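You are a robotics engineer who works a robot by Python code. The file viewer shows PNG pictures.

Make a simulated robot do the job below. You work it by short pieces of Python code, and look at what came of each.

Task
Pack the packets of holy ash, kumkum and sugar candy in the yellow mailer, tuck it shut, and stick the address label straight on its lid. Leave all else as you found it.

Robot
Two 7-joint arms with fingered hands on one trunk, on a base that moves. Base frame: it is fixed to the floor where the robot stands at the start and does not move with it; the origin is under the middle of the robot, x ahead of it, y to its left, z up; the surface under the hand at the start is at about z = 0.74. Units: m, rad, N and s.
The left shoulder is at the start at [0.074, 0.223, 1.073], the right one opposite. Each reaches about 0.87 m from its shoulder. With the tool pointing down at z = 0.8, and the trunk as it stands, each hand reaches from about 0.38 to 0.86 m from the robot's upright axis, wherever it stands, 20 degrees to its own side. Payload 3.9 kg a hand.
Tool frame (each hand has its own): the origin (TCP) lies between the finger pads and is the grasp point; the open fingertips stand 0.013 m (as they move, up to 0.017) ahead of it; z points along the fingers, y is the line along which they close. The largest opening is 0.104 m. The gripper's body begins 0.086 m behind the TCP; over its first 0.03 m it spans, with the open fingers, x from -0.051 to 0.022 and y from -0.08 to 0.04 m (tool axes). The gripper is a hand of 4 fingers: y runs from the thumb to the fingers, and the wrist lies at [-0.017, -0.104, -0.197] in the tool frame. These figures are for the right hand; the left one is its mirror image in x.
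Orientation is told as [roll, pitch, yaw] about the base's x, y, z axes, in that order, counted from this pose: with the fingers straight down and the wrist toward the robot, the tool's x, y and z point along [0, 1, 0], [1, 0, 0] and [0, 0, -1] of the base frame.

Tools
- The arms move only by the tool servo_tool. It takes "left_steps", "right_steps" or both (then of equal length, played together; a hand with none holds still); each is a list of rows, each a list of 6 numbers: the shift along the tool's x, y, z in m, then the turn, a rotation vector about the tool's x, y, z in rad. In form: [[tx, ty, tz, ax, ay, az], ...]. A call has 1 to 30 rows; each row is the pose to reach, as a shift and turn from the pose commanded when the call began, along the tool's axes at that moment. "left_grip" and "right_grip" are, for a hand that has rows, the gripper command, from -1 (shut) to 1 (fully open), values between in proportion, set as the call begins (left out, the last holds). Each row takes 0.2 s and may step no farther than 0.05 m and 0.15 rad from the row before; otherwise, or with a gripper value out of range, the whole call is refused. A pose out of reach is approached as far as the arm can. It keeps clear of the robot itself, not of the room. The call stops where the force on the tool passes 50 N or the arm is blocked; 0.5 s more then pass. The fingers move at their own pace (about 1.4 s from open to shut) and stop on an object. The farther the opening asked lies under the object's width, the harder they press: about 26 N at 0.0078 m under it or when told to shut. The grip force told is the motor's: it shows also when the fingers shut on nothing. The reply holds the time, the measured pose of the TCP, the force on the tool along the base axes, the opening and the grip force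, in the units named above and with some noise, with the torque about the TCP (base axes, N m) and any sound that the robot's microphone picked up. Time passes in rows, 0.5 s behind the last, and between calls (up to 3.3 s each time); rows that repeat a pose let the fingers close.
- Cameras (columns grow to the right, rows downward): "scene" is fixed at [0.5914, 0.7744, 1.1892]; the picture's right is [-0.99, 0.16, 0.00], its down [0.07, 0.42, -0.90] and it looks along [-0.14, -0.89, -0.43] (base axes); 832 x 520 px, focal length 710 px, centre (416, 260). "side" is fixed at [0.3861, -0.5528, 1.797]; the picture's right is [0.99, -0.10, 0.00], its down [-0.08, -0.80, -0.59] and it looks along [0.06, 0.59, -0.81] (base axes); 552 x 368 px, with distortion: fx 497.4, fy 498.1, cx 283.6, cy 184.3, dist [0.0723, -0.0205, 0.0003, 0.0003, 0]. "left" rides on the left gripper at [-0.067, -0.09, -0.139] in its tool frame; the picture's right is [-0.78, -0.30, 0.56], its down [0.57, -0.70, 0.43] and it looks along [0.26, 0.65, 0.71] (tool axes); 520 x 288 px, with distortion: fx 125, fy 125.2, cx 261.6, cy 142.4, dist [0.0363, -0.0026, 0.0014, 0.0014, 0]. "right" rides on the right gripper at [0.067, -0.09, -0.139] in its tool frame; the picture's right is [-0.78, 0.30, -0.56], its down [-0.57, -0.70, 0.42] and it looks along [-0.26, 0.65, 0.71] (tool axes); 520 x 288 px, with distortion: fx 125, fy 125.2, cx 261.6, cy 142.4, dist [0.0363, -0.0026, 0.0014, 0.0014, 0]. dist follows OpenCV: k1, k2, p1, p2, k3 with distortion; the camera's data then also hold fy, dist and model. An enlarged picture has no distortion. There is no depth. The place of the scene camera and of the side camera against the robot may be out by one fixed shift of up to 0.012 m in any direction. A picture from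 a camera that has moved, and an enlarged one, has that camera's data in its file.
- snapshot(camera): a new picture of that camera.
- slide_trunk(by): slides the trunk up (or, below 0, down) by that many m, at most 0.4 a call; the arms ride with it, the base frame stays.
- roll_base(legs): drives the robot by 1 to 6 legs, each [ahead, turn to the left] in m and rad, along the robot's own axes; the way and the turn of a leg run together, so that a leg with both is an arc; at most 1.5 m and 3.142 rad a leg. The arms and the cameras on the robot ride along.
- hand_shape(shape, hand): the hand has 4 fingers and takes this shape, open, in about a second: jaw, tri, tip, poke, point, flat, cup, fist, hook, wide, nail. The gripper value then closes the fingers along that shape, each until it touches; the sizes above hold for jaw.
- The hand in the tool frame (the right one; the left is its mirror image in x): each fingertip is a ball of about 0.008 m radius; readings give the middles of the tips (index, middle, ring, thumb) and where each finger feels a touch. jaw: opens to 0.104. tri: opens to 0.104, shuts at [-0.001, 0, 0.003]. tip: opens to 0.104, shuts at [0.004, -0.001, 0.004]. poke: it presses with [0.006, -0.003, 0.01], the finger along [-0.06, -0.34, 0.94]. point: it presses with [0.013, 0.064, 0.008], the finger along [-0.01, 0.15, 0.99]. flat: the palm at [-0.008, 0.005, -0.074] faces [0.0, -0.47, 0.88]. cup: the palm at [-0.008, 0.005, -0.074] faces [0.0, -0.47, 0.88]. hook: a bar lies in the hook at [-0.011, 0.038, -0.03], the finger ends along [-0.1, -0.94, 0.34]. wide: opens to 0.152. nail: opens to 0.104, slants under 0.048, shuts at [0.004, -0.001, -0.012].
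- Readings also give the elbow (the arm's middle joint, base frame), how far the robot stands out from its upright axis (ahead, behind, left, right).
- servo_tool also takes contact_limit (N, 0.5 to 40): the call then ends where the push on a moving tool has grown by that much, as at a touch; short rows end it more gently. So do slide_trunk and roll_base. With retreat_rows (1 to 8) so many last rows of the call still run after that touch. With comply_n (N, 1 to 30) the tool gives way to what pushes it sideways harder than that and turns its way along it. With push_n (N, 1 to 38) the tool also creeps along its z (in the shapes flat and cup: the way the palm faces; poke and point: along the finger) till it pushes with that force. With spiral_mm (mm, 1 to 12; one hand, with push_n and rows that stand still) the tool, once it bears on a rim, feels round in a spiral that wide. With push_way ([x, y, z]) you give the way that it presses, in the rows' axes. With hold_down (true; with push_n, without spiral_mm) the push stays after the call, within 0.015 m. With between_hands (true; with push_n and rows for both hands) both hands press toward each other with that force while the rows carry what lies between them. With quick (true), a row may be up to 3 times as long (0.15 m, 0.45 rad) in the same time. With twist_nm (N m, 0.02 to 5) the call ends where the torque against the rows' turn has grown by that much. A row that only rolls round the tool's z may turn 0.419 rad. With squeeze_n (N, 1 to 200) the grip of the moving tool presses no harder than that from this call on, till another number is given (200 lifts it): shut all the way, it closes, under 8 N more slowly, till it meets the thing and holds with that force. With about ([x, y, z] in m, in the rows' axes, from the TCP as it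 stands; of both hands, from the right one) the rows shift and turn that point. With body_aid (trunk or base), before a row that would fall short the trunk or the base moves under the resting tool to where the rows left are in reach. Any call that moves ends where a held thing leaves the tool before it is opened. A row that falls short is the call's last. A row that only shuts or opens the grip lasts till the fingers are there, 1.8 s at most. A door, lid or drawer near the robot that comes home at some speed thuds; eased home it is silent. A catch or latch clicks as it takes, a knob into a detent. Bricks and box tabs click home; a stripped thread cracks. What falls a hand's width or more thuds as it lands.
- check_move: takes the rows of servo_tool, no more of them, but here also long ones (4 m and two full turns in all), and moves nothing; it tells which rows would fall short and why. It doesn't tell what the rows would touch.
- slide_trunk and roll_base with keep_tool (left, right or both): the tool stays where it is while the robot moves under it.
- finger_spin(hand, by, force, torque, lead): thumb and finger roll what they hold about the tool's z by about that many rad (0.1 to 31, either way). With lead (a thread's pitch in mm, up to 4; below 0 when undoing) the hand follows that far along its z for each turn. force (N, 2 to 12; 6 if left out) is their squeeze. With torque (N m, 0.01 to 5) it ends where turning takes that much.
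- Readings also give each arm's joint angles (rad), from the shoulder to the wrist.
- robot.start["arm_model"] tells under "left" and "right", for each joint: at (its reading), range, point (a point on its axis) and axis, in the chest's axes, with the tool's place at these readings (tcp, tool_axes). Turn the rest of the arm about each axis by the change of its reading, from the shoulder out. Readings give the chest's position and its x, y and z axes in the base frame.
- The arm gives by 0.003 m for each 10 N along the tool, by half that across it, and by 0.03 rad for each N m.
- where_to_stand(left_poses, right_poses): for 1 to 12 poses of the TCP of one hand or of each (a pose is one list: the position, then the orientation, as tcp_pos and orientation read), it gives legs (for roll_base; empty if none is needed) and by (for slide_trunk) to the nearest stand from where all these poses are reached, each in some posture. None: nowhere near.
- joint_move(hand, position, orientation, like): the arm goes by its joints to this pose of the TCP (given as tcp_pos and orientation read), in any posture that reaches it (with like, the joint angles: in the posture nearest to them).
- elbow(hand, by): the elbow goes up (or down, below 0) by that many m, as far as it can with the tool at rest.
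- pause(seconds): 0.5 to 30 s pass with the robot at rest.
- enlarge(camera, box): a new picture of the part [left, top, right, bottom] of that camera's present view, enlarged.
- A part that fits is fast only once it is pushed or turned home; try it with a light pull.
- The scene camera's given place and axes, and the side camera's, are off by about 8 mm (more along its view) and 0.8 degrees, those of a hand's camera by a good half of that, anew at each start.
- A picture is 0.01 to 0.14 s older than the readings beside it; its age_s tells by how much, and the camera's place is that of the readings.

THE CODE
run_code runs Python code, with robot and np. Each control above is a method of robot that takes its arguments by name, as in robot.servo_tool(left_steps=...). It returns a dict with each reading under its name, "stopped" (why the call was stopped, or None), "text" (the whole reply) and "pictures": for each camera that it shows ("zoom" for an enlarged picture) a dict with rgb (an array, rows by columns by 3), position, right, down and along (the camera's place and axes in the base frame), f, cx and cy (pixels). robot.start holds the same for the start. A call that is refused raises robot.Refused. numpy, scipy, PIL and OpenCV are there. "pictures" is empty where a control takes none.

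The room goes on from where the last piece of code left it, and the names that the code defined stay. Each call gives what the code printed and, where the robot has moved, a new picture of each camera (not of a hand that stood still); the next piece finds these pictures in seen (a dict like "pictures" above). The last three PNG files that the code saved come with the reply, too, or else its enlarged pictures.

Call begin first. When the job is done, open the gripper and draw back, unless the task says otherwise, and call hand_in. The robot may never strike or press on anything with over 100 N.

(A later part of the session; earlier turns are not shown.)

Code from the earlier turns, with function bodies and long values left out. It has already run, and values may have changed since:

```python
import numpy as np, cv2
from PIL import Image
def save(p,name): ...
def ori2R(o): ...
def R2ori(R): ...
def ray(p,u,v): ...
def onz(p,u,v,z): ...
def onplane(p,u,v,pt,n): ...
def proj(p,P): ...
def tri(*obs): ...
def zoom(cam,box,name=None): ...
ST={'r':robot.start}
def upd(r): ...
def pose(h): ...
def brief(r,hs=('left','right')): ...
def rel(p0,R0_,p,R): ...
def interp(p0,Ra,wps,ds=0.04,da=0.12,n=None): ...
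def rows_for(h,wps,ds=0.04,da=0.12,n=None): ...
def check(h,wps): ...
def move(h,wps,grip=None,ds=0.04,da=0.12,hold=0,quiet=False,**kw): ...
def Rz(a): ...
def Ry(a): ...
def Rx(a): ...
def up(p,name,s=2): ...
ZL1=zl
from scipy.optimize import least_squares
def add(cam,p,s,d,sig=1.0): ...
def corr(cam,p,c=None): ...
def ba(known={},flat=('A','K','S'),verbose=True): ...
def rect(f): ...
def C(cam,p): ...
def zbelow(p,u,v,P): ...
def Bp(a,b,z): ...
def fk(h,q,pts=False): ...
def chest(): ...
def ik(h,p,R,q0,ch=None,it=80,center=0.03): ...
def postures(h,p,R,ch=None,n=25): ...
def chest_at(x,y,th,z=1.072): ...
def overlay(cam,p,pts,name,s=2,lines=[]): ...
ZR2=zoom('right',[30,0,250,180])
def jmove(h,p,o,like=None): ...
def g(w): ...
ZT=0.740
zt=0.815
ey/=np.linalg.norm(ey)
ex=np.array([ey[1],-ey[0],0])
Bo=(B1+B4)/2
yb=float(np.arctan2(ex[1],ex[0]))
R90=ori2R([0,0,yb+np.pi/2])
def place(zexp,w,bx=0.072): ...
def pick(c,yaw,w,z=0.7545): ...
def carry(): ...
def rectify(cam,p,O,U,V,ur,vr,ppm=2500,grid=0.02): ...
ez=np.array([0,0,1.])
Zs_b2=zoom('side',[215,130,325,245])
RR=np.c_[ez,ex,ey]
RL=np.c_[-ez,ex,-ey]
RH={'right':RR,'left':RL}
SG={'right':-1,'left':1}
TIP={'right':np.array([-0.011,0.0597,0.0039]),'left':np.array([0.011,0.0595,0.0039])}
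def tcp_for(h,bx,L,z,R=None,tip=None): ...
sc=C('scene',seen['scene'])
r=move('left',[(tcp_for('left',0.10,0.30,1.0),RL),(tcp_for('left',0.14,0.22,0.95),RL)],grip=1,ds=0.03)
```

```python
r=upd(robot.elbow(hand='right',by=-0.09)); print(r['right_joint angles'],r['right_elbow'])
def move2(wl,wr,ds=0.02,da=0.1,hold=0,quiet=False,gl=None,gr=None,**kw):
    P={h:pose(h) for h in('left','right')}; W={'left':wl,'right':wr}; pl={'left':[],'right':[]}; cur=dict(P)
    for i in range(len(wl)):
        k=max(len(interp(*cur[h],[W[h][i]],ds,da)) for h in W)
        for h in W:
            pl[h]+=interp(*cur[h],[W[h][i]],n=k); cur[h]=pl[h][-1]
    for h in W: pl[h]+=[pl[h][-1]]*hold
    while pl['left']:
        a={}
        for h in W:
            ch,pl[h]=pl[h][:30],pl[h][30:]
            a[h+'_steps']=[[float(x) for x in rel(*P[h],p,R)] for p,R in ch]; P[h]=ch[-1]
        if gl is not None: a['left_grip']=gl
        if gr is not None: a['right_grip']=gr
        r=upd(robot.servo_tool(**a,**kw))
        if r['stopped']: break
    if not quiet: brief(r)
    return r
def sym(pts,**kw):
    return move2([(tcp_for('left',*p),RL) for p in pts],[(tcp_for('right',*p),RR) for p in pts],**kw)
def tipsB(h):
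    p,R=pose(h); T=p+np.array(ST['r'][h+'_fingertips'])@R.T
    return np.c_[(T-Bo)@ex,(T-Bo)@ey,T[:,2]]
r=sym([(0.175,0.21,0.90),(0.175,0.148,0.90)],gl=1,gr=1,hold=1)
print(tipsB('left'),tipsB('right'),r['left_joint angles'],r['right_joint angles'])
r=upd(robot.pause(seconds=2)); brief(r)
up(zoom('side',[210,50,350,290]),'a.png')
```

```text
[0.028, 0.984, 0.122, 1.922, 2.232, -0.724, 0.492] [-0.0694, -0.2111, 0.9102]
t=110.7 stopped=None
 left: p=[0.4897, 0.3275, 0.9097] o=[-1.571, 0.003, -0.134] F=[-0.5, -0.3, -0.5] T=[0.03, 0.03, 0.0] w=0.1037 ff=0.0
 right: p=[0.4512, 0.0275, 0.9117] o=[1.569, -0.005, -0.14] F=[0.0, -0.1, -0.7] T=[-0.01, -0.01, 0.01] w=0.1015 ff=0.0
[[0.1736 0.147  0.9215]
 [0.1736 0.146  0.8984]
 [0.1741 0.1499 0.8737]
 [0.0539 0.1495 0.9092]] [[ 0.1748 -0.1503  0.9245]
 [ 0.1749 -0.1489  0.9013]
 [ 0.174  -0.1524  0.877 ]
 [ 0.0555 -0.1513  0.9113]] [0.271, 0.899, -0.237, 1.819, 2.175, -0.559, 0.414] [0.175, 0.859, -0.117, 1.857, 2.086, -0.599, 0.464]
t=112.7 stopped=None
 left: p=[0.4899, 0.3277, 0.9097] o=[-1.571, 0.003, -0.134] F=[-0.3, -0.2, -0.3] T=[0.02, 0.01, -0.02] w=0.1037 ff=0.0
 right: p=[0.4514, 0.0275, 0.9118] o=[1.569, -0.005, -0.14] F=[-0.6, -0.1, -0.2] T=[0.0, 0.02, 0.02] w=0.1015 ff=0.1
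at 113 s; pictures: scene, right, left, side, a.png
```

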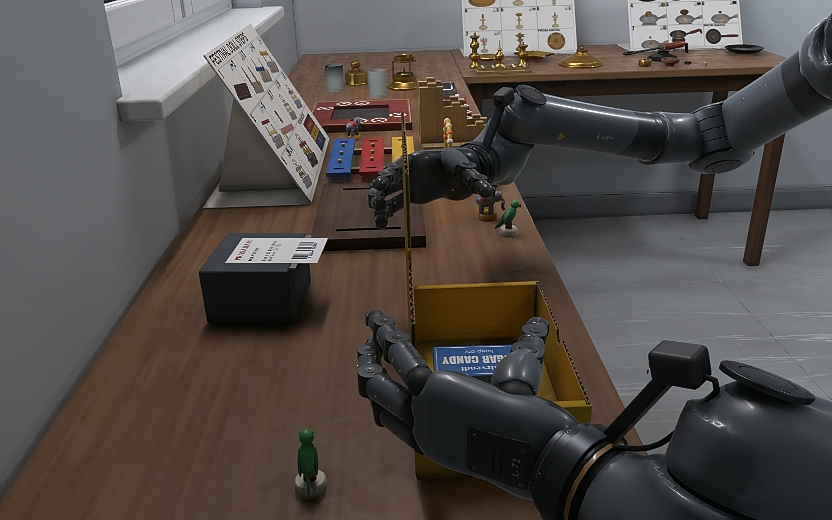

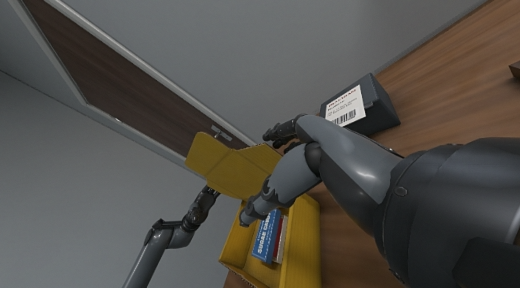

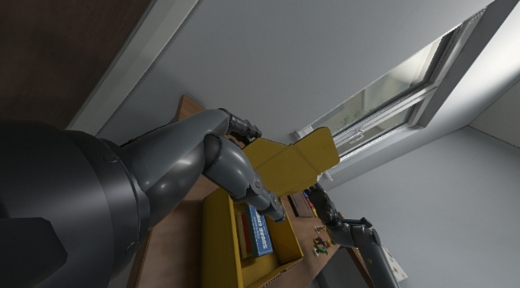

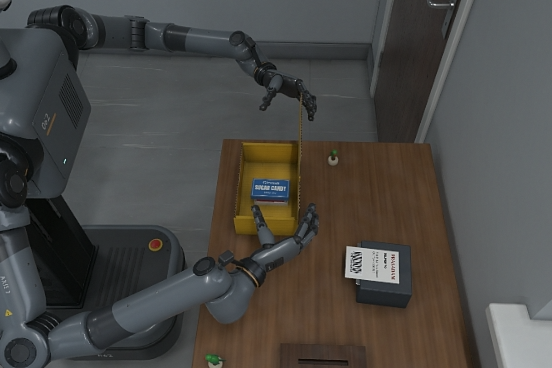

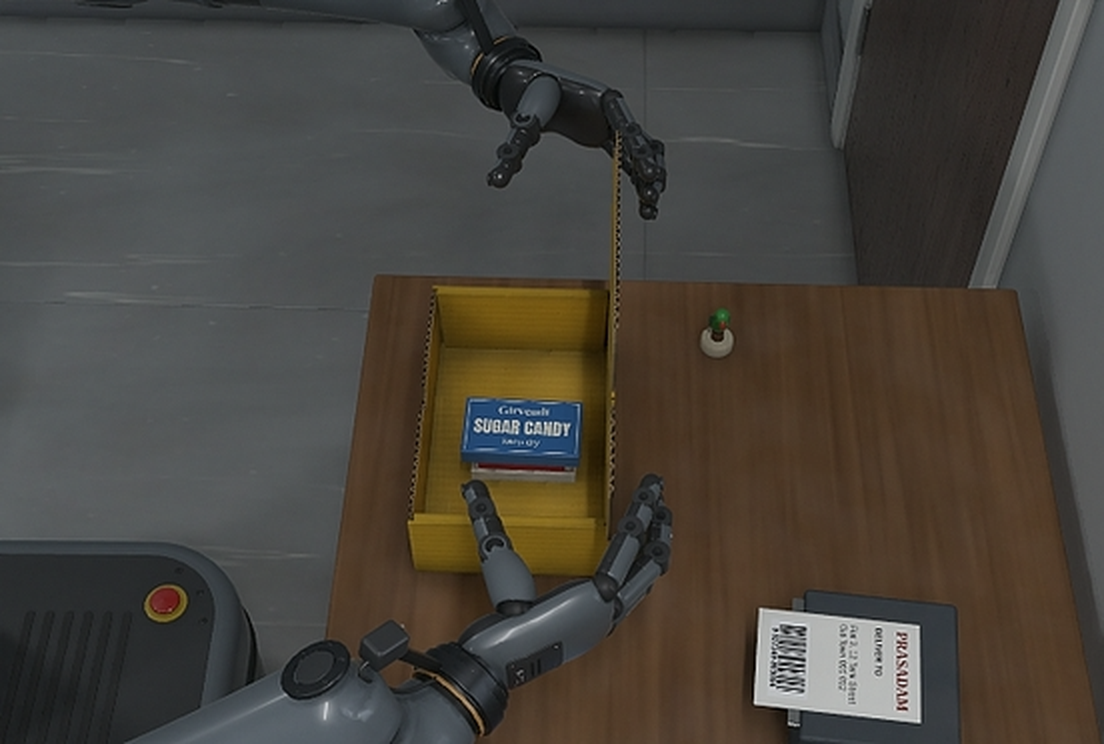

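```python
r=sym([(0.170,0.150,0.887)],quiet=True)
r=sym([(0.139,0.147,0.887)],ds=0.004,hold=4)
print(tipsB('left'),tipsB('right'))
up(zoom('side',[215,60,345,270]),'a.png')
zoom('scene',[330,90,630,420],'b.png')
```

```text
t=116.1 stopped=None
 left: p=[0.4564, 0.3327, 0.8973] o=[-1.57, -0.004, -0.13] F=[0.6, 0.8, -0.4] T=[-0.01, 0.01, -0.01] w=0.1032 ff=0.1
 right: p=[0.4143, 0.0336, 0.8969] o=[1.571, -0.001, -0.132] F=[0.0, -0.1, 0.9] T=[0.01, 0.0, 0.0] w=0.1009 ff=0.0
  > left_touch: [[-0.0108, 0.043, -0.0153], -, -, -]
[[0.1385 0.148  0.9099]
 [0.14   0.147  0.8864]
 [0.1407 0.1509 0.8617]
 [0.0202 0.15   0.8964]] [[ 0.1365 -0.1488  0.9089]
 [ 0.1374 -0.1473  0.8863]
 [ 0.1364 -0.1506  0.862 ]
 [ 0.0181 -0.1506  0.8967]]
at 116 s; pictures: scene, right, left, side, a.png, b.png
```

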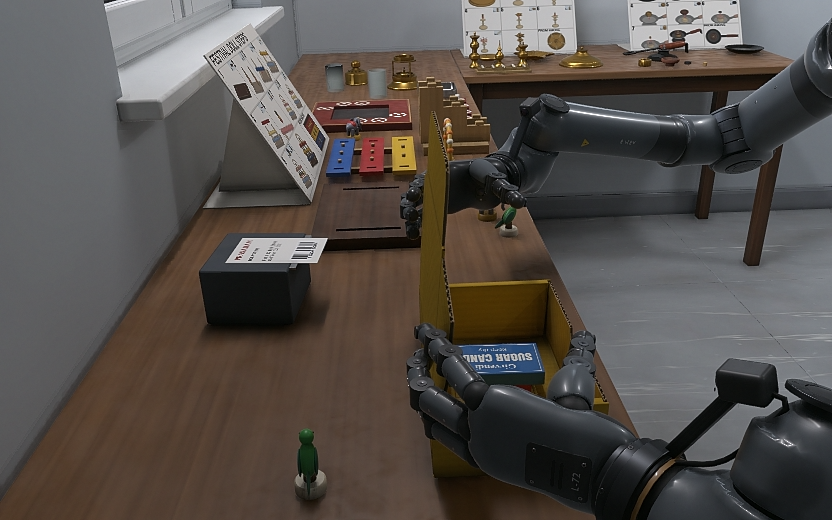

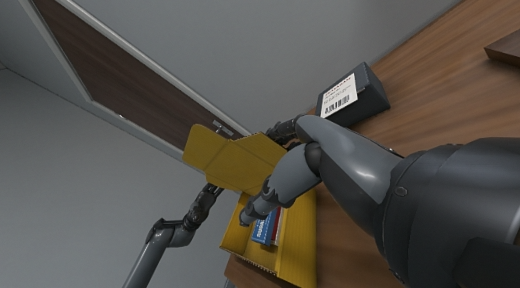

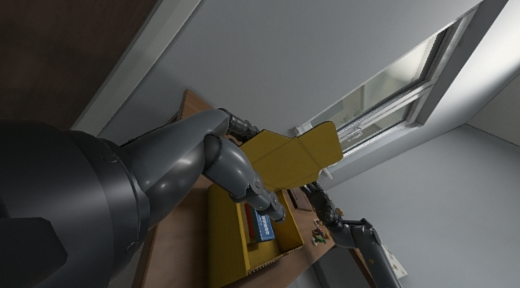

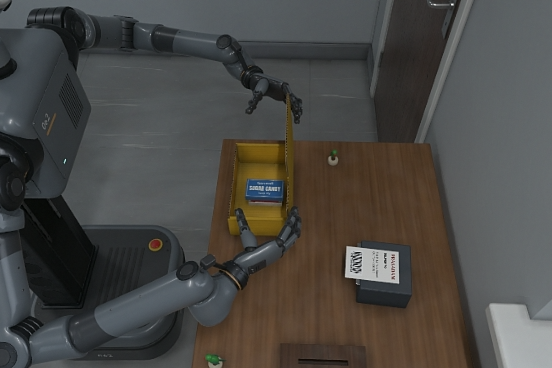

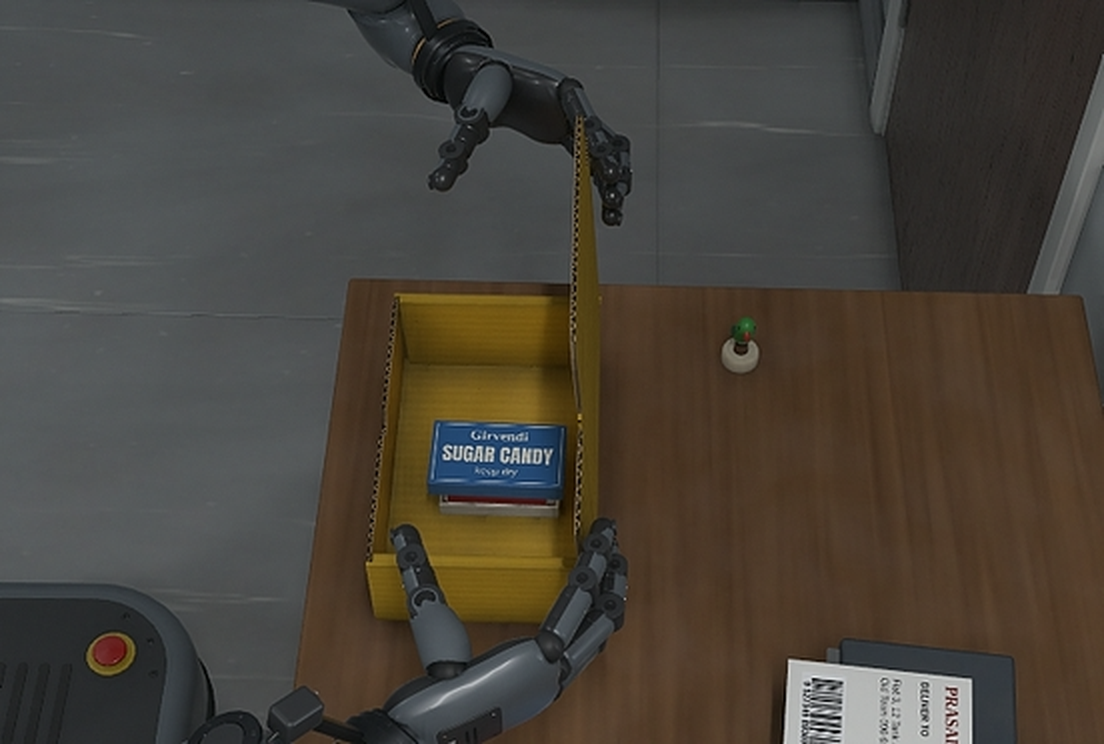

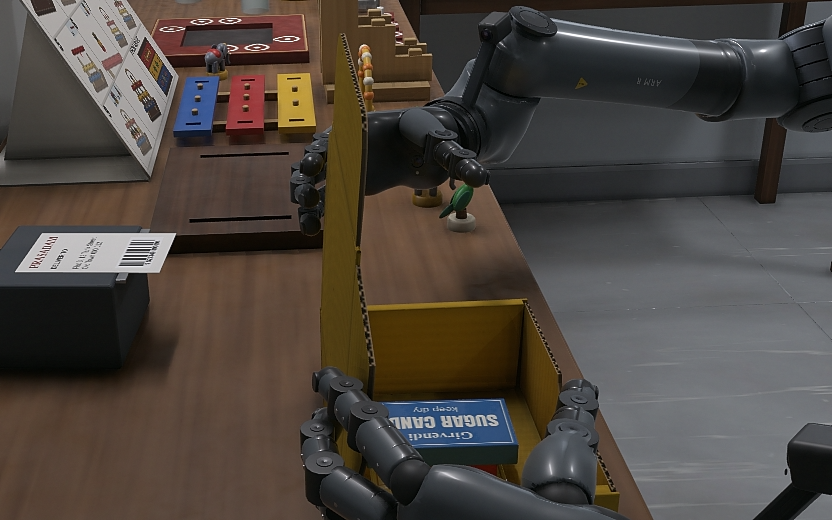

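```python
r=sym([(0.156,0.152,0.887)],ds=0.005,hold=3)
WING=[(0.002,0),(0.004,0.012),(0.02,0.031),(0.04,0.047),(0.065,0.061),(0.116,0.061),(0.139,0)]
FLAP=[(-0.1,0),(-0.1,0.046),(-0.094,0.058),(-0.082,0.064),(0.082,0.064),(0.094,0.058),(0.1,0.046),(0.1,0)]
def model(th,pl,pr,ps):
    th,pl,pr,ps=np.radians([th,pl,pr,ps])
    H=Bp(0.1485,0,0.8165); u=-ex*np.cos(th)+ez*np.sin(th); n=-ex*np.sin(th)-ez*np.cos(th)
    L=[[Bp(0,-0.117,zt),Bp(0,0.117,zt),Bp(0.15,0.117,zt),Bp(0.15,-0.117,zt),Bp(0,-0.117,zt)]]
    L.append([H-ey*0.105,H-ey*0.105+u*0.144,H+ey*0.105+u*0.144,H+ey*0.105])
    for s_,ph in((1,pl),(-1,pr)): L.append([H+u*s+ey*s_*(0.105+d*np.cos(ph))+n*d*np.sin(ph) for s,d in WING])
    L.append([H+u*(0.144+d*np.cos(ps))+n*d*np.sin(ps)+ey*y for y,d in FLAP])
    return L
def setbox(p1,p4):
    global Bo,ex,ey,yb,RR,RL
    ey=(p1-p4);ey[2]=0;ey/=np.linalg.norm(ey);ex=np.array([ey[1],-ey[0],0]);Bo=(p1+p4)/2; yb=float(np.arctan2(ex[1],ex[0]))
    RR=np.c_[ez,ex,ey]; RL=np.c_[-ez,ex,-ey]; RH.update(right=RR,left=RL); print('box',Bo,yb,np.linalg.norm(p1-p4))
Zs=zoom('side',[215,85,325,245]); up(Zs,'a.png')
Zc=zoom('scene',[330,90,630,420],'b.png')
Image.fromarray(rectify('side',Zs,Bp(0,0,zt),ex,ey,(-0.04,0.18),(0.135,-0.135),ppm=3500,grid=0.01)).save('c.png')
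```

```text
t=117.6 stopped=None
 left: p=[0.4726, 0.3353, 0.8987] o=[-1.57, 0.004, -0.132] F=[1.2, -0.4, 0.5] T=[0.0, 0.05, -0.01] w=0.1035 ff=0.1
 right: p=[0.4328, 0.0261, 0.8977] o=[1.571, -0.001, -0.132] F=[0.2, 0.0, -0.5] T=[0.01, 0.01, 0.0] w=0.1009 ff=0.0
at 118 s; pictures: scene, right, left, side, a.png, b.png, c.png
```

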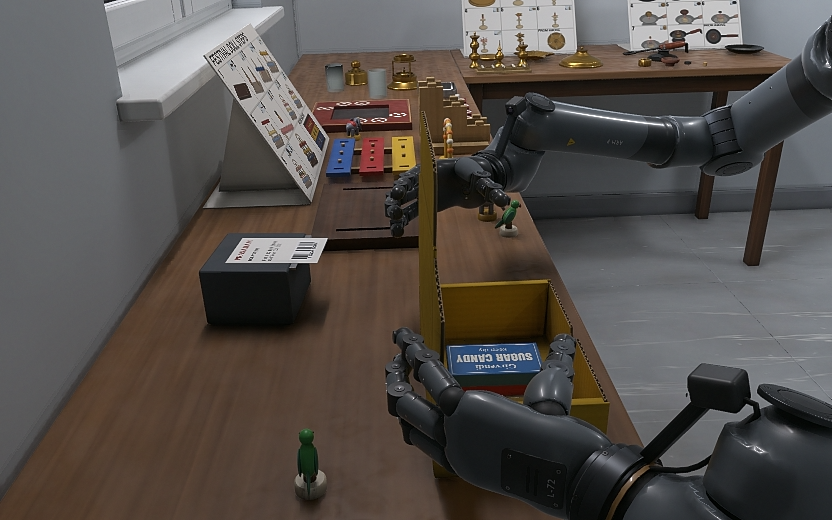

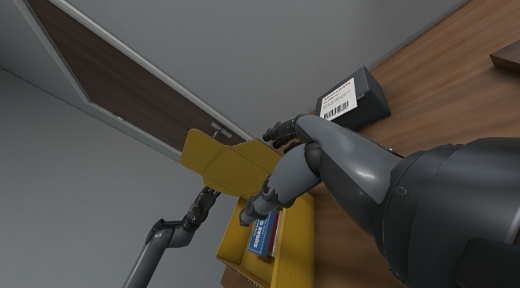

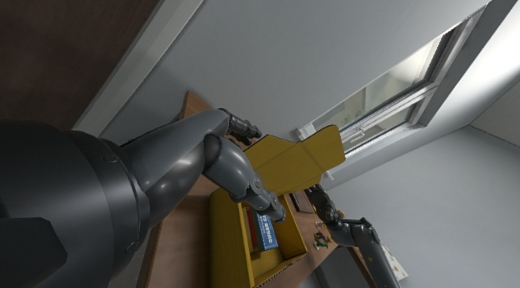

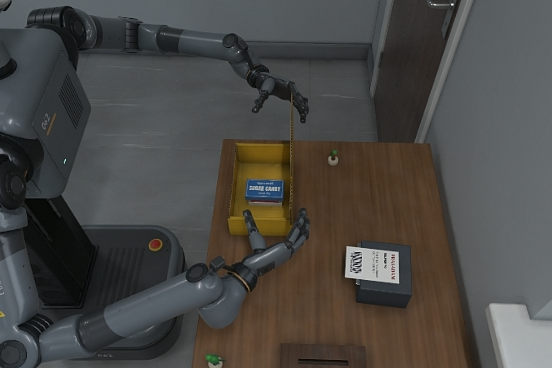

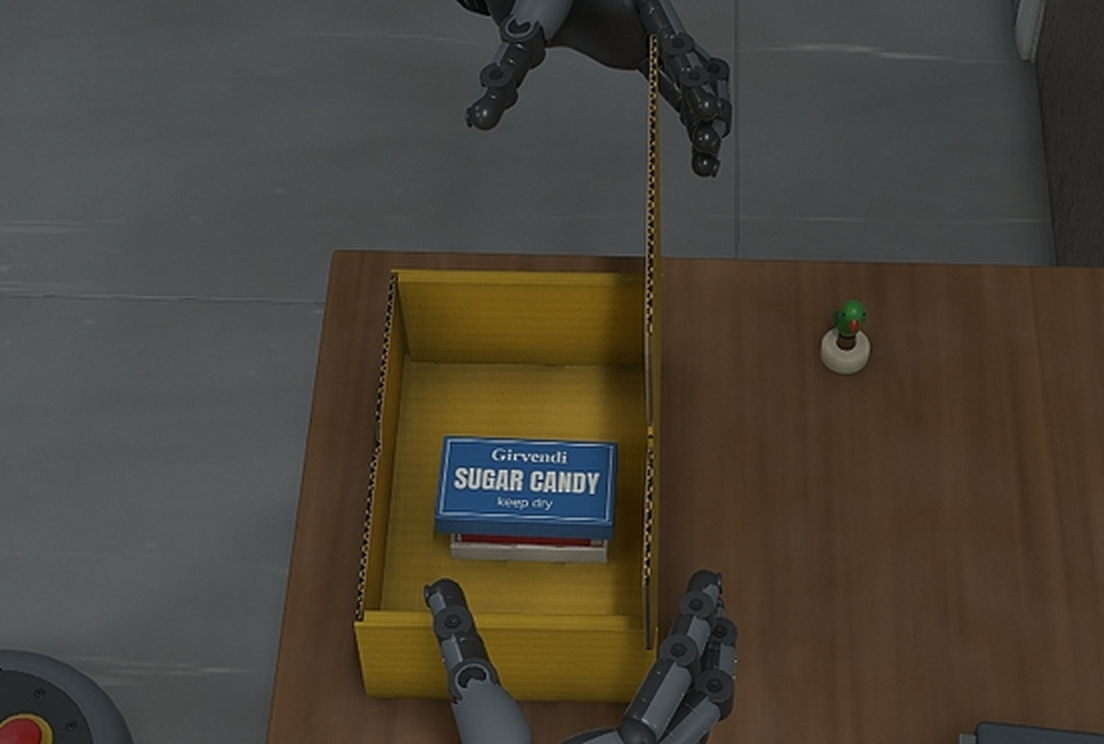

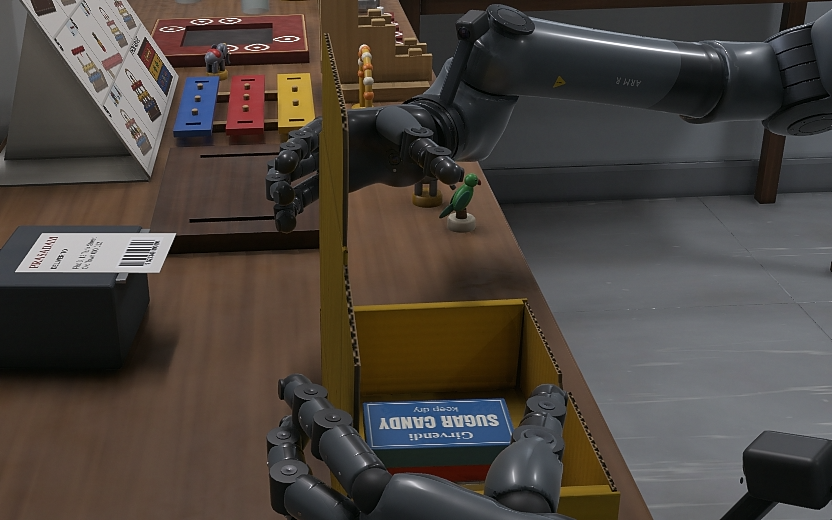

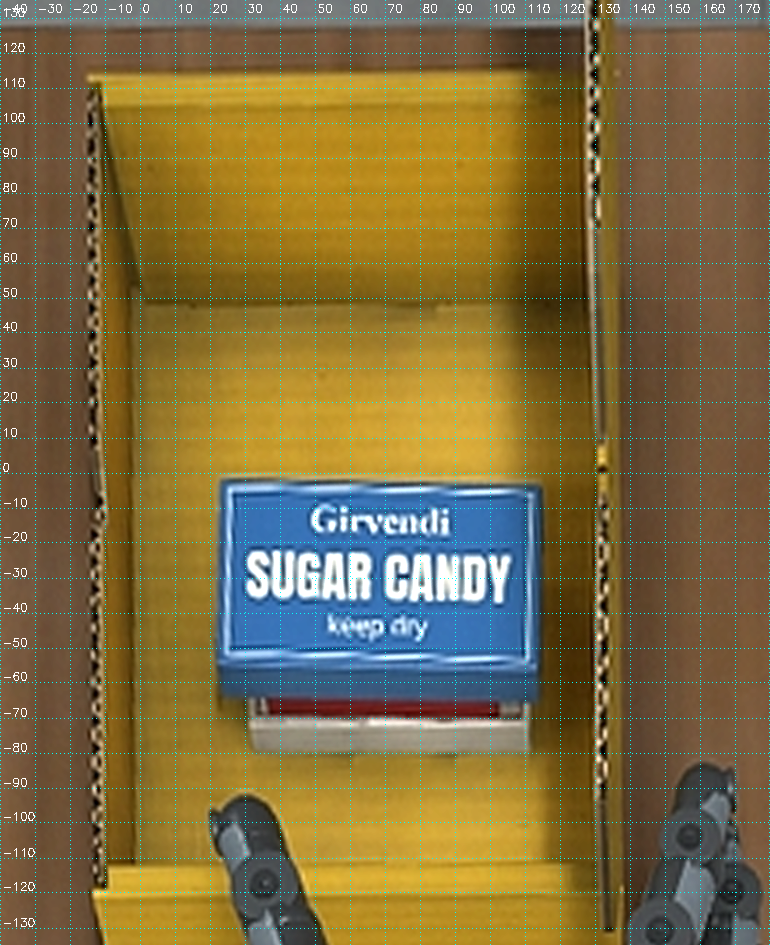

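```python
s_=C('side',Zs); setbox(onz(s_,390.5/2,269.5/2,zt),onz(s_,354.5/2,622.5/2,zt))
def Ra(h,al): return Rz(SG[h]*np.radians(al))@RH[h]
Q={'right':np.array([0.011,0.043,-0.0153]),'left':np.array([-0.011,0.043,-0.0153])}
def symQ(pts,tip=Q,**kw):
    W={h:[(tcp_for(h,bx,L,z,Ra(h,al),tip[h]),Ra(h,al)) for bx,L,z,al in pts] for h in('left','right')}
    return move2(W['left'],W['right'],**kw)
zq=0.91
r=symQ([(0.160,0.180,zq,0),(0.155,0.178,zq,35)],quiet=True)
print(r['text'] if 'short' in r['text'] else '')
r=upd(robot.pause(seconds=1.5)); brief(r)
r=symQ([(0.147,0.168,zq,35),(0.143,0.165,zq,35),(0.138,0.162,zq,35)],ds=0.002,hold=5)
print(tipsB('left'),tipsB('right'),r['left_joint angles'],r['right_joint angles'])
def look(th=90,pl=0,pr=0,ps=0,ov=False):
    global Zs,Zc
    Zs=zoom('side',[205,75,335,255]); overlay('side',Zs,[],'a.png',lines=model(th,pl,pr,ps) if ov else [])
    Zc=zoom('scene',[330,110,650,490]); overlay('scene',Zc,[],'b.png',s=1,lines=model(th,pl,pr,ps) if ov else [])
look(88,10,10,0,True)
```

```text
box [0.3419 0.193  0.815 ] -0.12360171009209207 0.23328996893753703

t=121.4 stopped=None
 left: p=[0.4861, 0.3187, 0.8976] o=[-1.571, -0.006, 0.481] F=[0.5, -0.2, 0.0] T=[0.02, 0.0, 0.01] w=0.1036 ff=0.1
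 right: p=[0.4518, 0.0372, 0.9004] o=[1.577, 0.002, -0.732] F=[0.4, 0.6, 0.9] T=[-0.01, -0.01, 0.02] w=0.1009 ff=0.1
t=125.4 stopped=None
 left: p=[0.4681, 0.303, 0.8996] o=[-1.57, 0.005, 0.489] F=[0.0, 0.8, -0.2] T=[0.0, 0.04, -0.01] w=0.1039 ff=0.1
 right: p=[0.4375, 0.0552, 0.898] o=[1.568, -0.002, -0.73] F=[0.5, -0.7, -0.2] T=[-0.01, -0.01, 0.01] w=0.1005 ff=0.0
  > left_touch: [[-0.0118, 0.0406, -0.0263], -, -, -]
[[0.1628 0.158  0.9114]
 [0.1626 0.1558 0.8882]
 [0.1607 0.1592 0.8635]
 [0.0627 0.0896 0.8992]] [[ 0.156  -0.1502  0.9089]
 [ 0.1628 -0.1554  0.8874]
 [ 0.1601 -0.1577  0.8631]
 [ 0.0629 -0.0901  0.8978]] [0.532, 1.262, -0.859, 2.251, 2.634, 0.73, 0.161] [0.466, 1.342, -0.813, 2.269, 2.585, 0.698, 0.239]
at 125 s; pictures: scene, right, left, side, a.png, b.png
```

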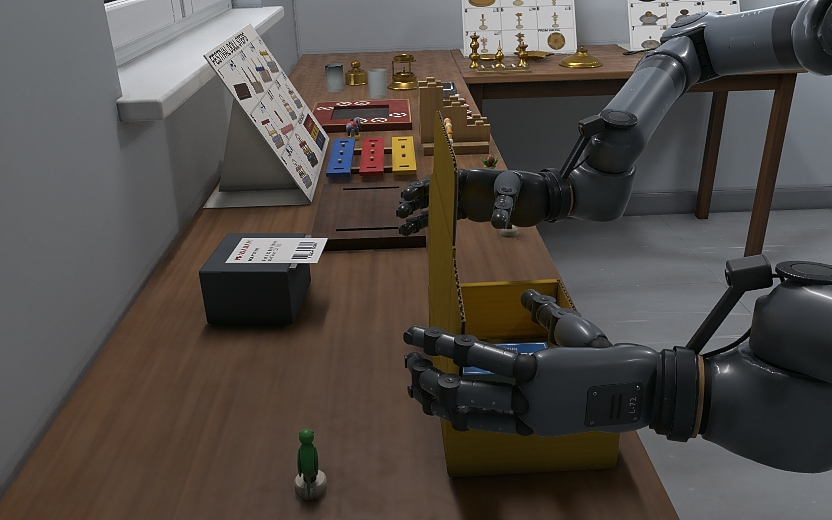

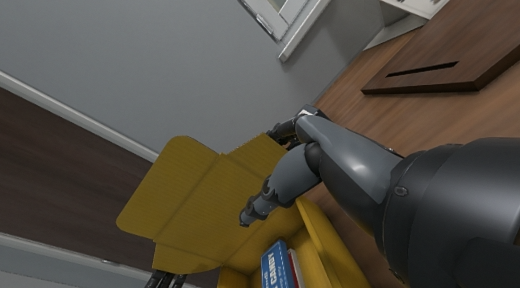

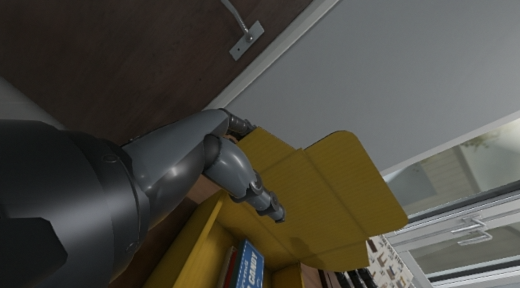

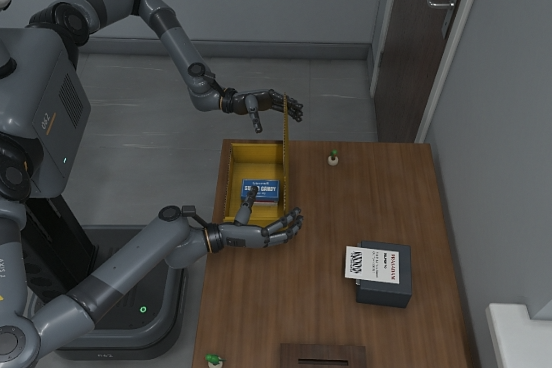

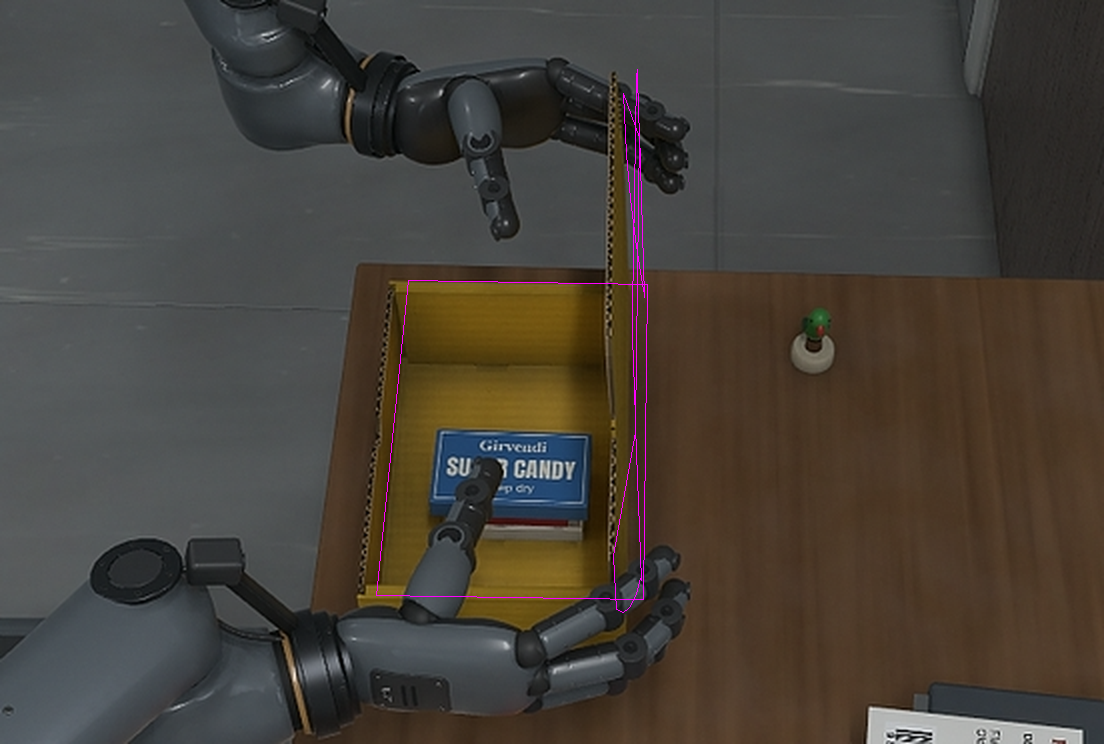

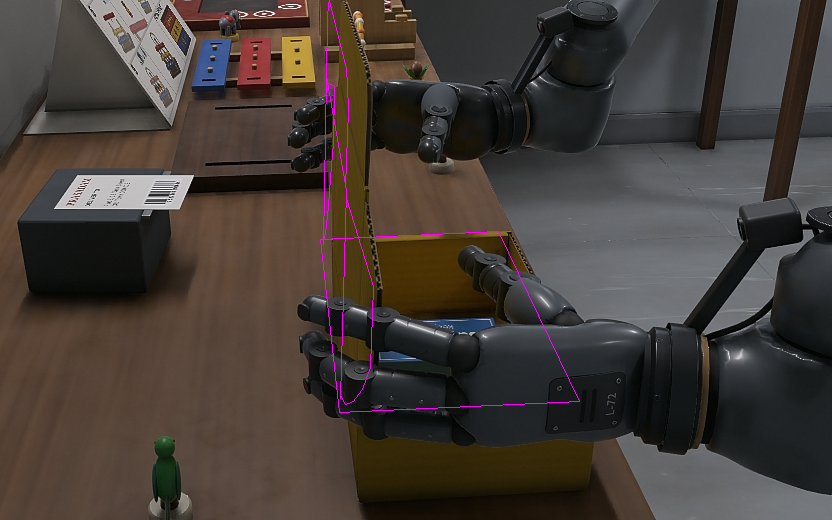

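```python
r=symQ([(0.15,0.182,zq,35)],ds=0.01,quiet=True)
s_=C('side',Zs); Bo0=np.array([0.3567,0.1939,0.8149]); setbox(onz(s_,390/2,282/2,zt),onz(s_,357.5/2,599/2,zt))
def chk2(pts,tip=Q):
    a={h+'_steps':rows_for(h,[(tcp_for(h,bx,L,z,Ra(h,al),tip[h]),Ra(h,al)) for bx,L,z,al in pts],n=1) for h in('left','right')}
    r=robot.check_move(**a); print(r['text'])
chk2([(0.16,0.182,zq,60),(0.22,0.182,zq,60),(0.19,0.166,zq,60),(0.15,0.145,zq,55)])
print(ST['r']['left_joint angles'],ST['r']['right_joint angles'])
for h in('left','right'):
    for q,m,el in postures(h,tcp_for(h,0.19,0.166,zq,Ra(h,60),Q[h]),Ra(h,60)): print(h,q.round(2),round(m,2),el.round(2))
```

```text
box [0.3306 0.1922 0.815 ] -0.11870918306585418 0.23515788959095887
every row is in reach
left fingertips at the last pose, as now bent (base frame): [[0.52, 0.318, 0.911], [0.522, 0.318, 0.888], [0.519, 0.32, 0.864], [0.44, 0.23, 0.899]]
right fingertips at the last pose, as now bent (base frame): [[0.484, 0.026, 0.911], [0.486, 0.024, 0.888], [0.482, 0.023, 0.864], [0.427, 0.129, 0.9]]
[0.524, 1.29, -0.841, 2.211, 2.613, 0.672, 0.209] [0.457, 1.368, -0.792, 2.232, 2.571, 0.656, 0.284]
left [ 1.24  0.99 -1.84  1.91 -0.44 -1.44 -2.5 ] 0.51 [0.23 0.62 1.04]
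left [ 0.2   0.45 -0.4   2.07  2.52  0.88 -0.59] 0.34 [0.07 0.57 0.81]
left [ 0.   -0.13 -0.3   1.76 -1.18 -0.45  2.58] 0.27 [-0.01  0.42  0.78]
right [ 1.18  1.09 -1.8   1.94 -0.49 -1.39 -2.49] 0.51 [ 0.12 -0.19  1.04]
right [ 0.2   0.59 -0.4   2.1   2.58  0.9  -0.5 ] 0.29 [-0.01 -0.13  0.83]
right [-0.02 -0.15 -0.23  1.81 -1.08 -0.4   2.46] 0.25 [-0.05  0.08  0.78]
at 127 s; pictures: scene, right, left, side
```

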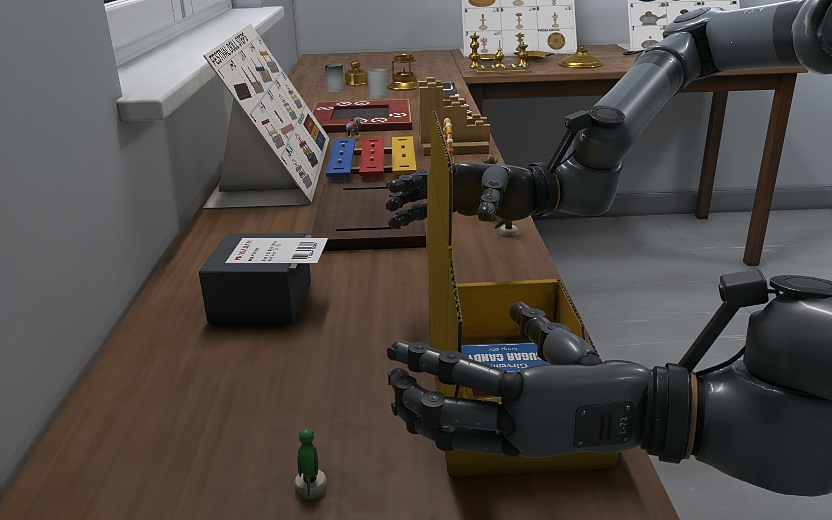

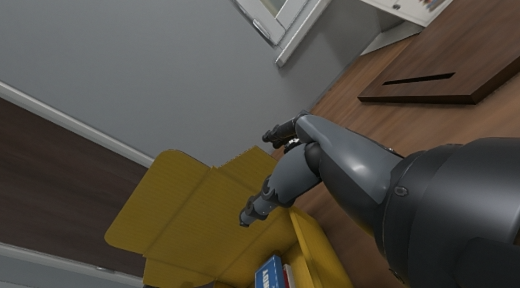

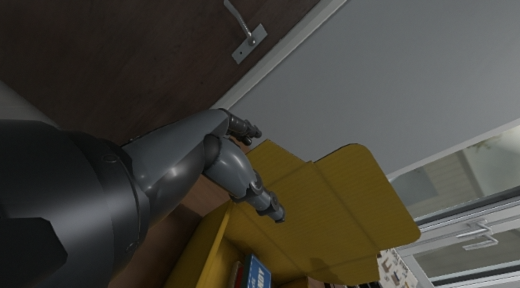

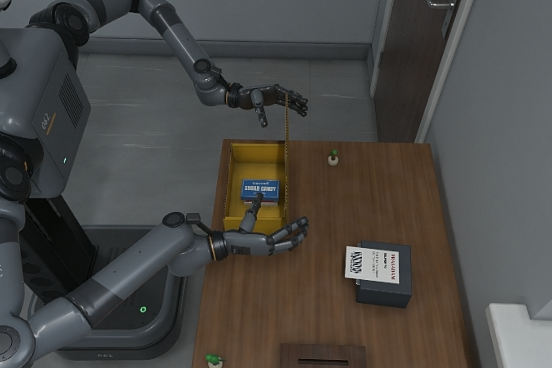

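```python
r=symQ([(0.16,0.184,zq-0.008,60)],quiet=True)
r=symQ([(0.224,0.184,zq-0.008,60)],ds=0.005,hold=2)
print(tipsB('left'),tipsB('right'))
r=symQ([(0.200,0.184,zq,60)],ds=0.008,hold=2)
print(r['left_joint angles'],r['right_joint angles'])
look()
```

```text
t=131.5 stopped=None
 left: p=[0.5595, 0.3039, 0.8904] o=[-1.57, 0.002, 0.927] F=[-0.2, -0.4, 0.1] T=[0.01, 0.02, -0.03] w=0.1039 ff=0.0
 right: p=[0.5301, 0.0271, 0.8913] o=[1.568, 0.003, -1.168] F=[-0.8, 0.6, -0.2] T=[0.02, 0.01, 0.01] w=0.1028 ff=0.1
  > left_touch: [-, -, -, [0.0013, -0.0575, 0.0079]]
[[0.2463 0.1873 0.9015]
 [0.2472 0.1876 0.8792]
 [0.2441 0.19   0.8545]
 [0.185  0.085  0.8909]] [[ 0.2488 -0.1884  0.903 ]
 [ 0.2505 -0.1896  0.8804]
 [ 0.247  -0.1904  0.8561]
 [ 0.1887 -0.0863  0.8921]]
t=132.9 stopped=None
 left: p=[0.5406, 0.3076, 0.8993] o=[-1.578, -0.003, 0.925] F=[0.0, 0.3, -0.1] T=[-0.03, 0.0, -0.02] w=0.1039 ff=0.1
 right: p=[0.5055, 0.031, 0.8983] o=[1.574, -0.002, -1.168] F=[0.6, -0.3, 0.1] T=[-0.01, 0.01, -0.01] w=0.1028 ff=0.2
[0.644, 0.935, -0.869, 2.047, 2.677, 1.185, -0.061] [0.586, 1.012, -0.824, 2.075, 2.688, 1.148, -0.035]
at 133 s; pictures: scene, right, left, side, a.png, b.png
```

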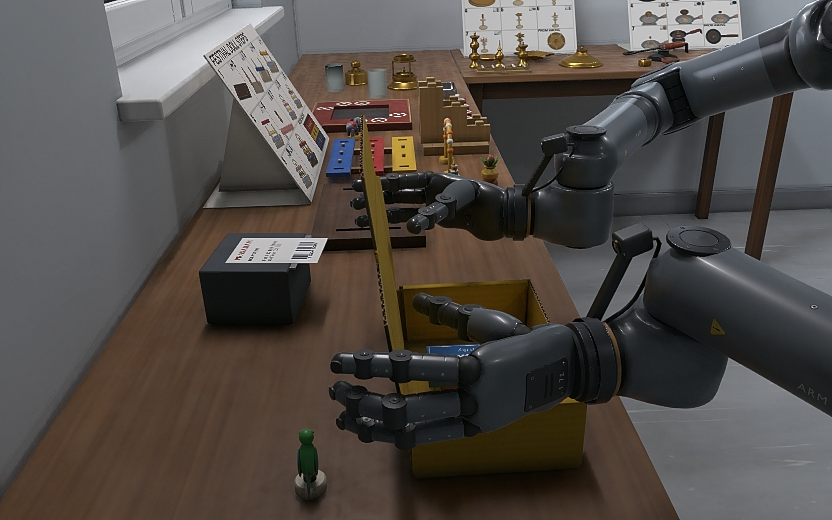

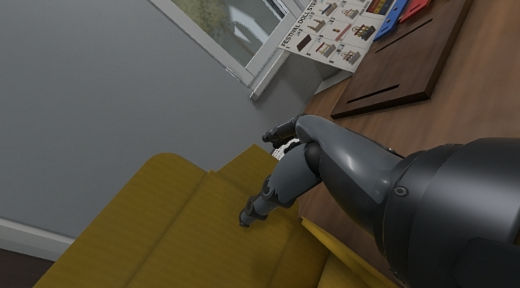

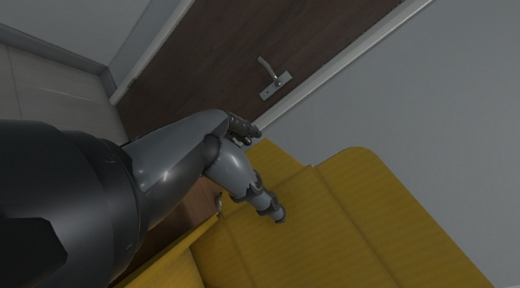

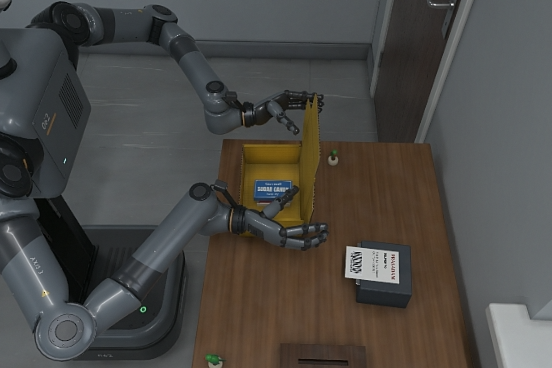

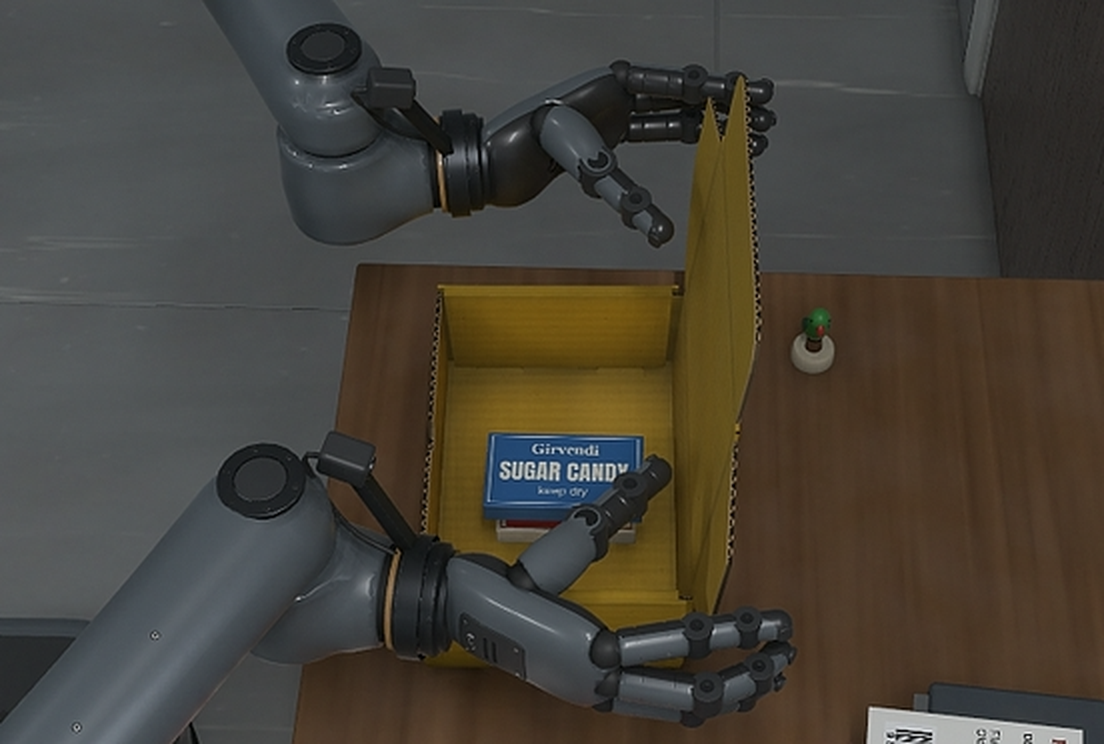

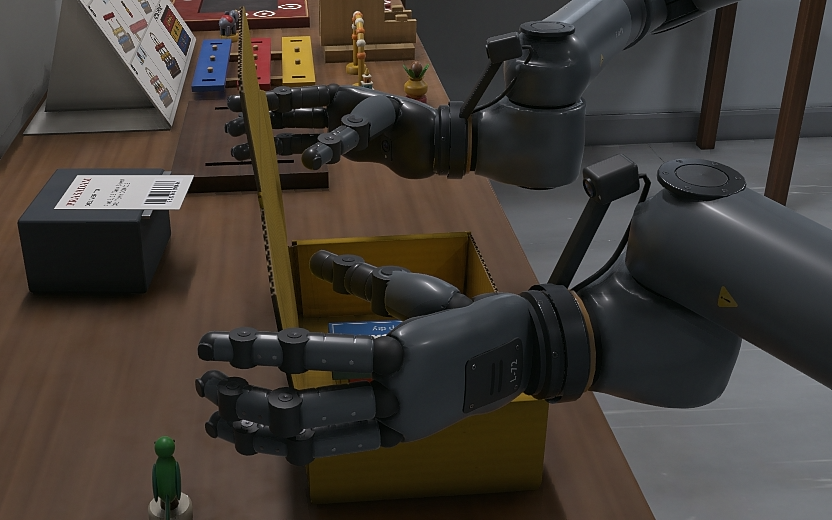

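```python
def mpts(x):
    bx,by,yw,th,pl,pr,ps=x
    e1=np.array([np.cos(yw),np.sin(yw),0]);e2=np.array([-np.sin(yw),np.cos(yw),0]);O=np.array([bx,by,0])
    f=lambda a,b,z:O+e1*a+e2*b+ez*z
    H=f(0.1485,0,0.8165);u=-e1*np.cos(th)+ez*np.sin(th);n=-e1*np.sin(th)-ez*np.cos(th)
    d=dict(B1=f(0,0.117,zt),B4=f(0,-0.117,zt),B2=f(0.15,0.117,zt),B3=f(0.15,-0.117,zt),b1=f(0,0.117,ZT+0.002),b2=f(0.15,0.117,ZT+0.002),b4=f(0,-0.117,ZT+0.002),b3=f(0.15,-0.117,ZT+0.002))
    for k,s_,ph in(('l',1,pl),('r',-1,pr)):
        d['c'+k]=H+u*0.144+e2*s_*0.105
        d['w'+k]=H+u*0.116+e2*s_*(0.105+0.061*np.cos(ph))+n*0.061*np.sin(ph)
        d['f'+k]=H+u*(0.144+0.064*np.cos(ps))+n*0.064*np.sin(ps)+e2*s_*0.082
    return d
XM=np.array([*Bo[:2],yb,np.radians(97),0,0,0])
def fit(side={},scene={},extra=[]):
    global XM
    ob=[(C('side',Zs),k,(np.array(v)+0.5)/2) for k,v in side.items()]+[(C('scene',Zc),k,np.array(v)+0.5) for k,v in scene.items()]+extra
    def res(x):
        d=mpts(x); return np.r_[np.concatenate([proj(p,d[k])[0]-v for p,k,v in ob]),(x-XM)*[30,30,5,1,1,1,1]]
    s=least_squares(res,XM,loss='soft_l1'); XM=s.x; d=mpts(XM); setbox(d['B1'],d['B4'])
    print('lid,wl,wr,flap',np.degrees(XM[3:]).round(1),'res',res(XM)[:-7].round(1))
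    overlay('side',Zs,[],'a.png',lines=model(*np.degrees(XM[3:]))); overlay('scene',Zc,[],'b.png',s=1,lines=model(*np.degrees(XM[3:])))
fit(side=dict(B1=(438,286),wl=(709,98),cr=(738,424),fl=(746,78)),scene=dict(B4=(471,233),b1=(543,492),b2=(309,502),fr=(242,7)))
```

```text
box [0.3624 0.1891 0.815 ] -0.10668124869263658 0.23399999999999999
lid,wl,wr,flap [100.    1.5   0.    3.2] res [-0.  -2.   0.1 -2.6 -0.1  1.9  0.1  0.5  0.1 -1.3 -3.3 -0.2  2.5  3.6 -0.  -0.8]
at 133 s; pictures: a.png, b.png
```

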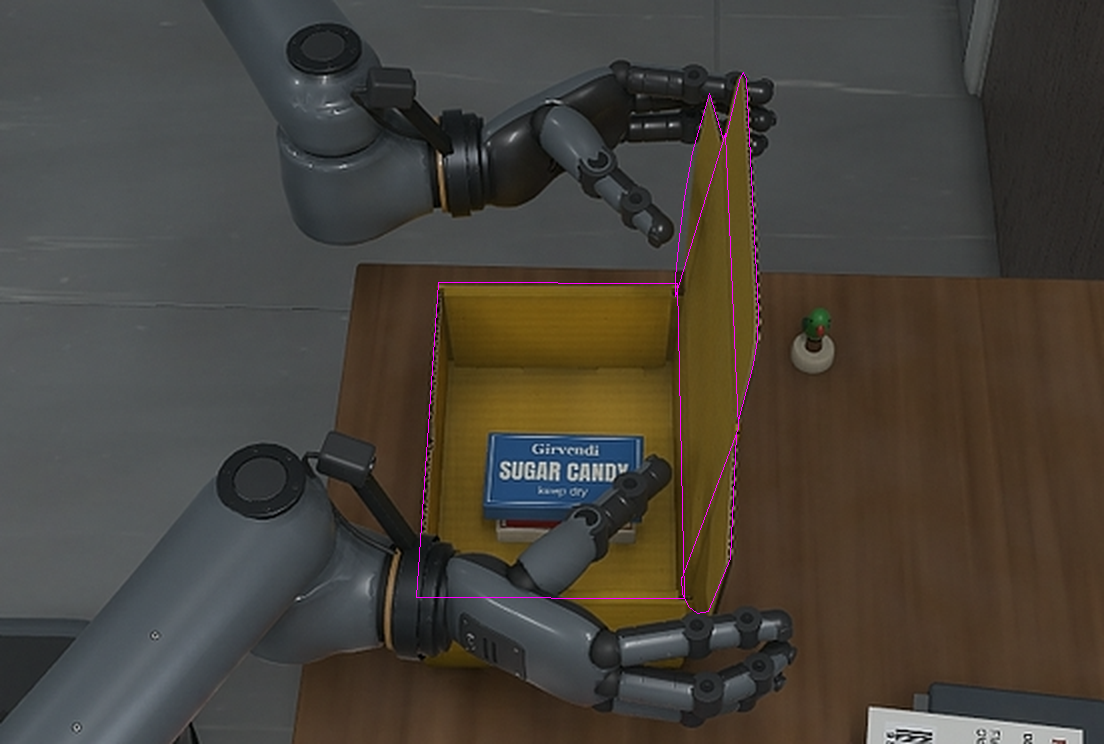

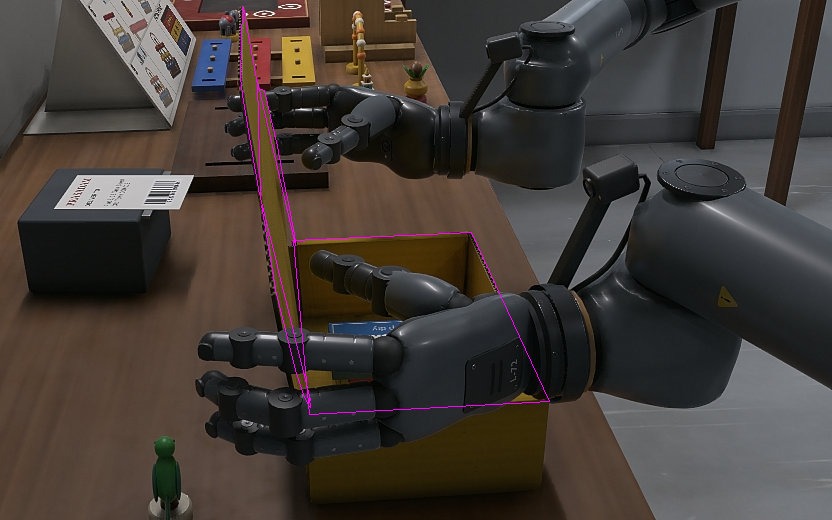

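```python
r=symQ([(0.171,0.176,zq,53)],ds=0.01,hold=1,quiet=True)
r=symQ([(0.167,0.167,zq,53),(0.160,0.163,zq,53),(0.154,0.159,zq,53)],ds=0.0015,hold=4,contact_limit=15)
print(tipsB('left'),tipsB('right'))
look(100,0,0,0,False)
```

```text
t=138.9 stopped=None
 left: p=[0.514, 0.2912, 0.8978] o=[-1.572, 0.001, 0.822] F=[1.9, 4.3, 0.2] T=[0.0, 0.02, 0.02] w=0.101 ff=0.0
 right: p=[0.4901, 0.0569, 0.8988] o=[1.575, -0.001, -1.033] F=[-0.2, -5.5, -0.2] T=[0.04, -0.01, -0.03] w=0.1013 ff=0.1
  > left_touch: [[-0.0119, 0.0451, -0.0216], -, -, -]
  > right_touch: [[0.0117, 0.0443, -0.0201], -, -, -]
[[0.1764 0.1615 0.9095]
 [0.1787 0.163  0.8866]
 [0.1759 0.1658 0.8619]
 [0.1041 0.0687 0.8968]] [[ 0.1788 -0.163   0.9111]
 [ 0.1799 -0.1627  0.8882]
 [ 0.1767 -0.1639  0.8639]
 [ 0.1062 -0.0702  0.8982]]
at 139 s; pictures: scene, right, left, side, a.png, b.png
```

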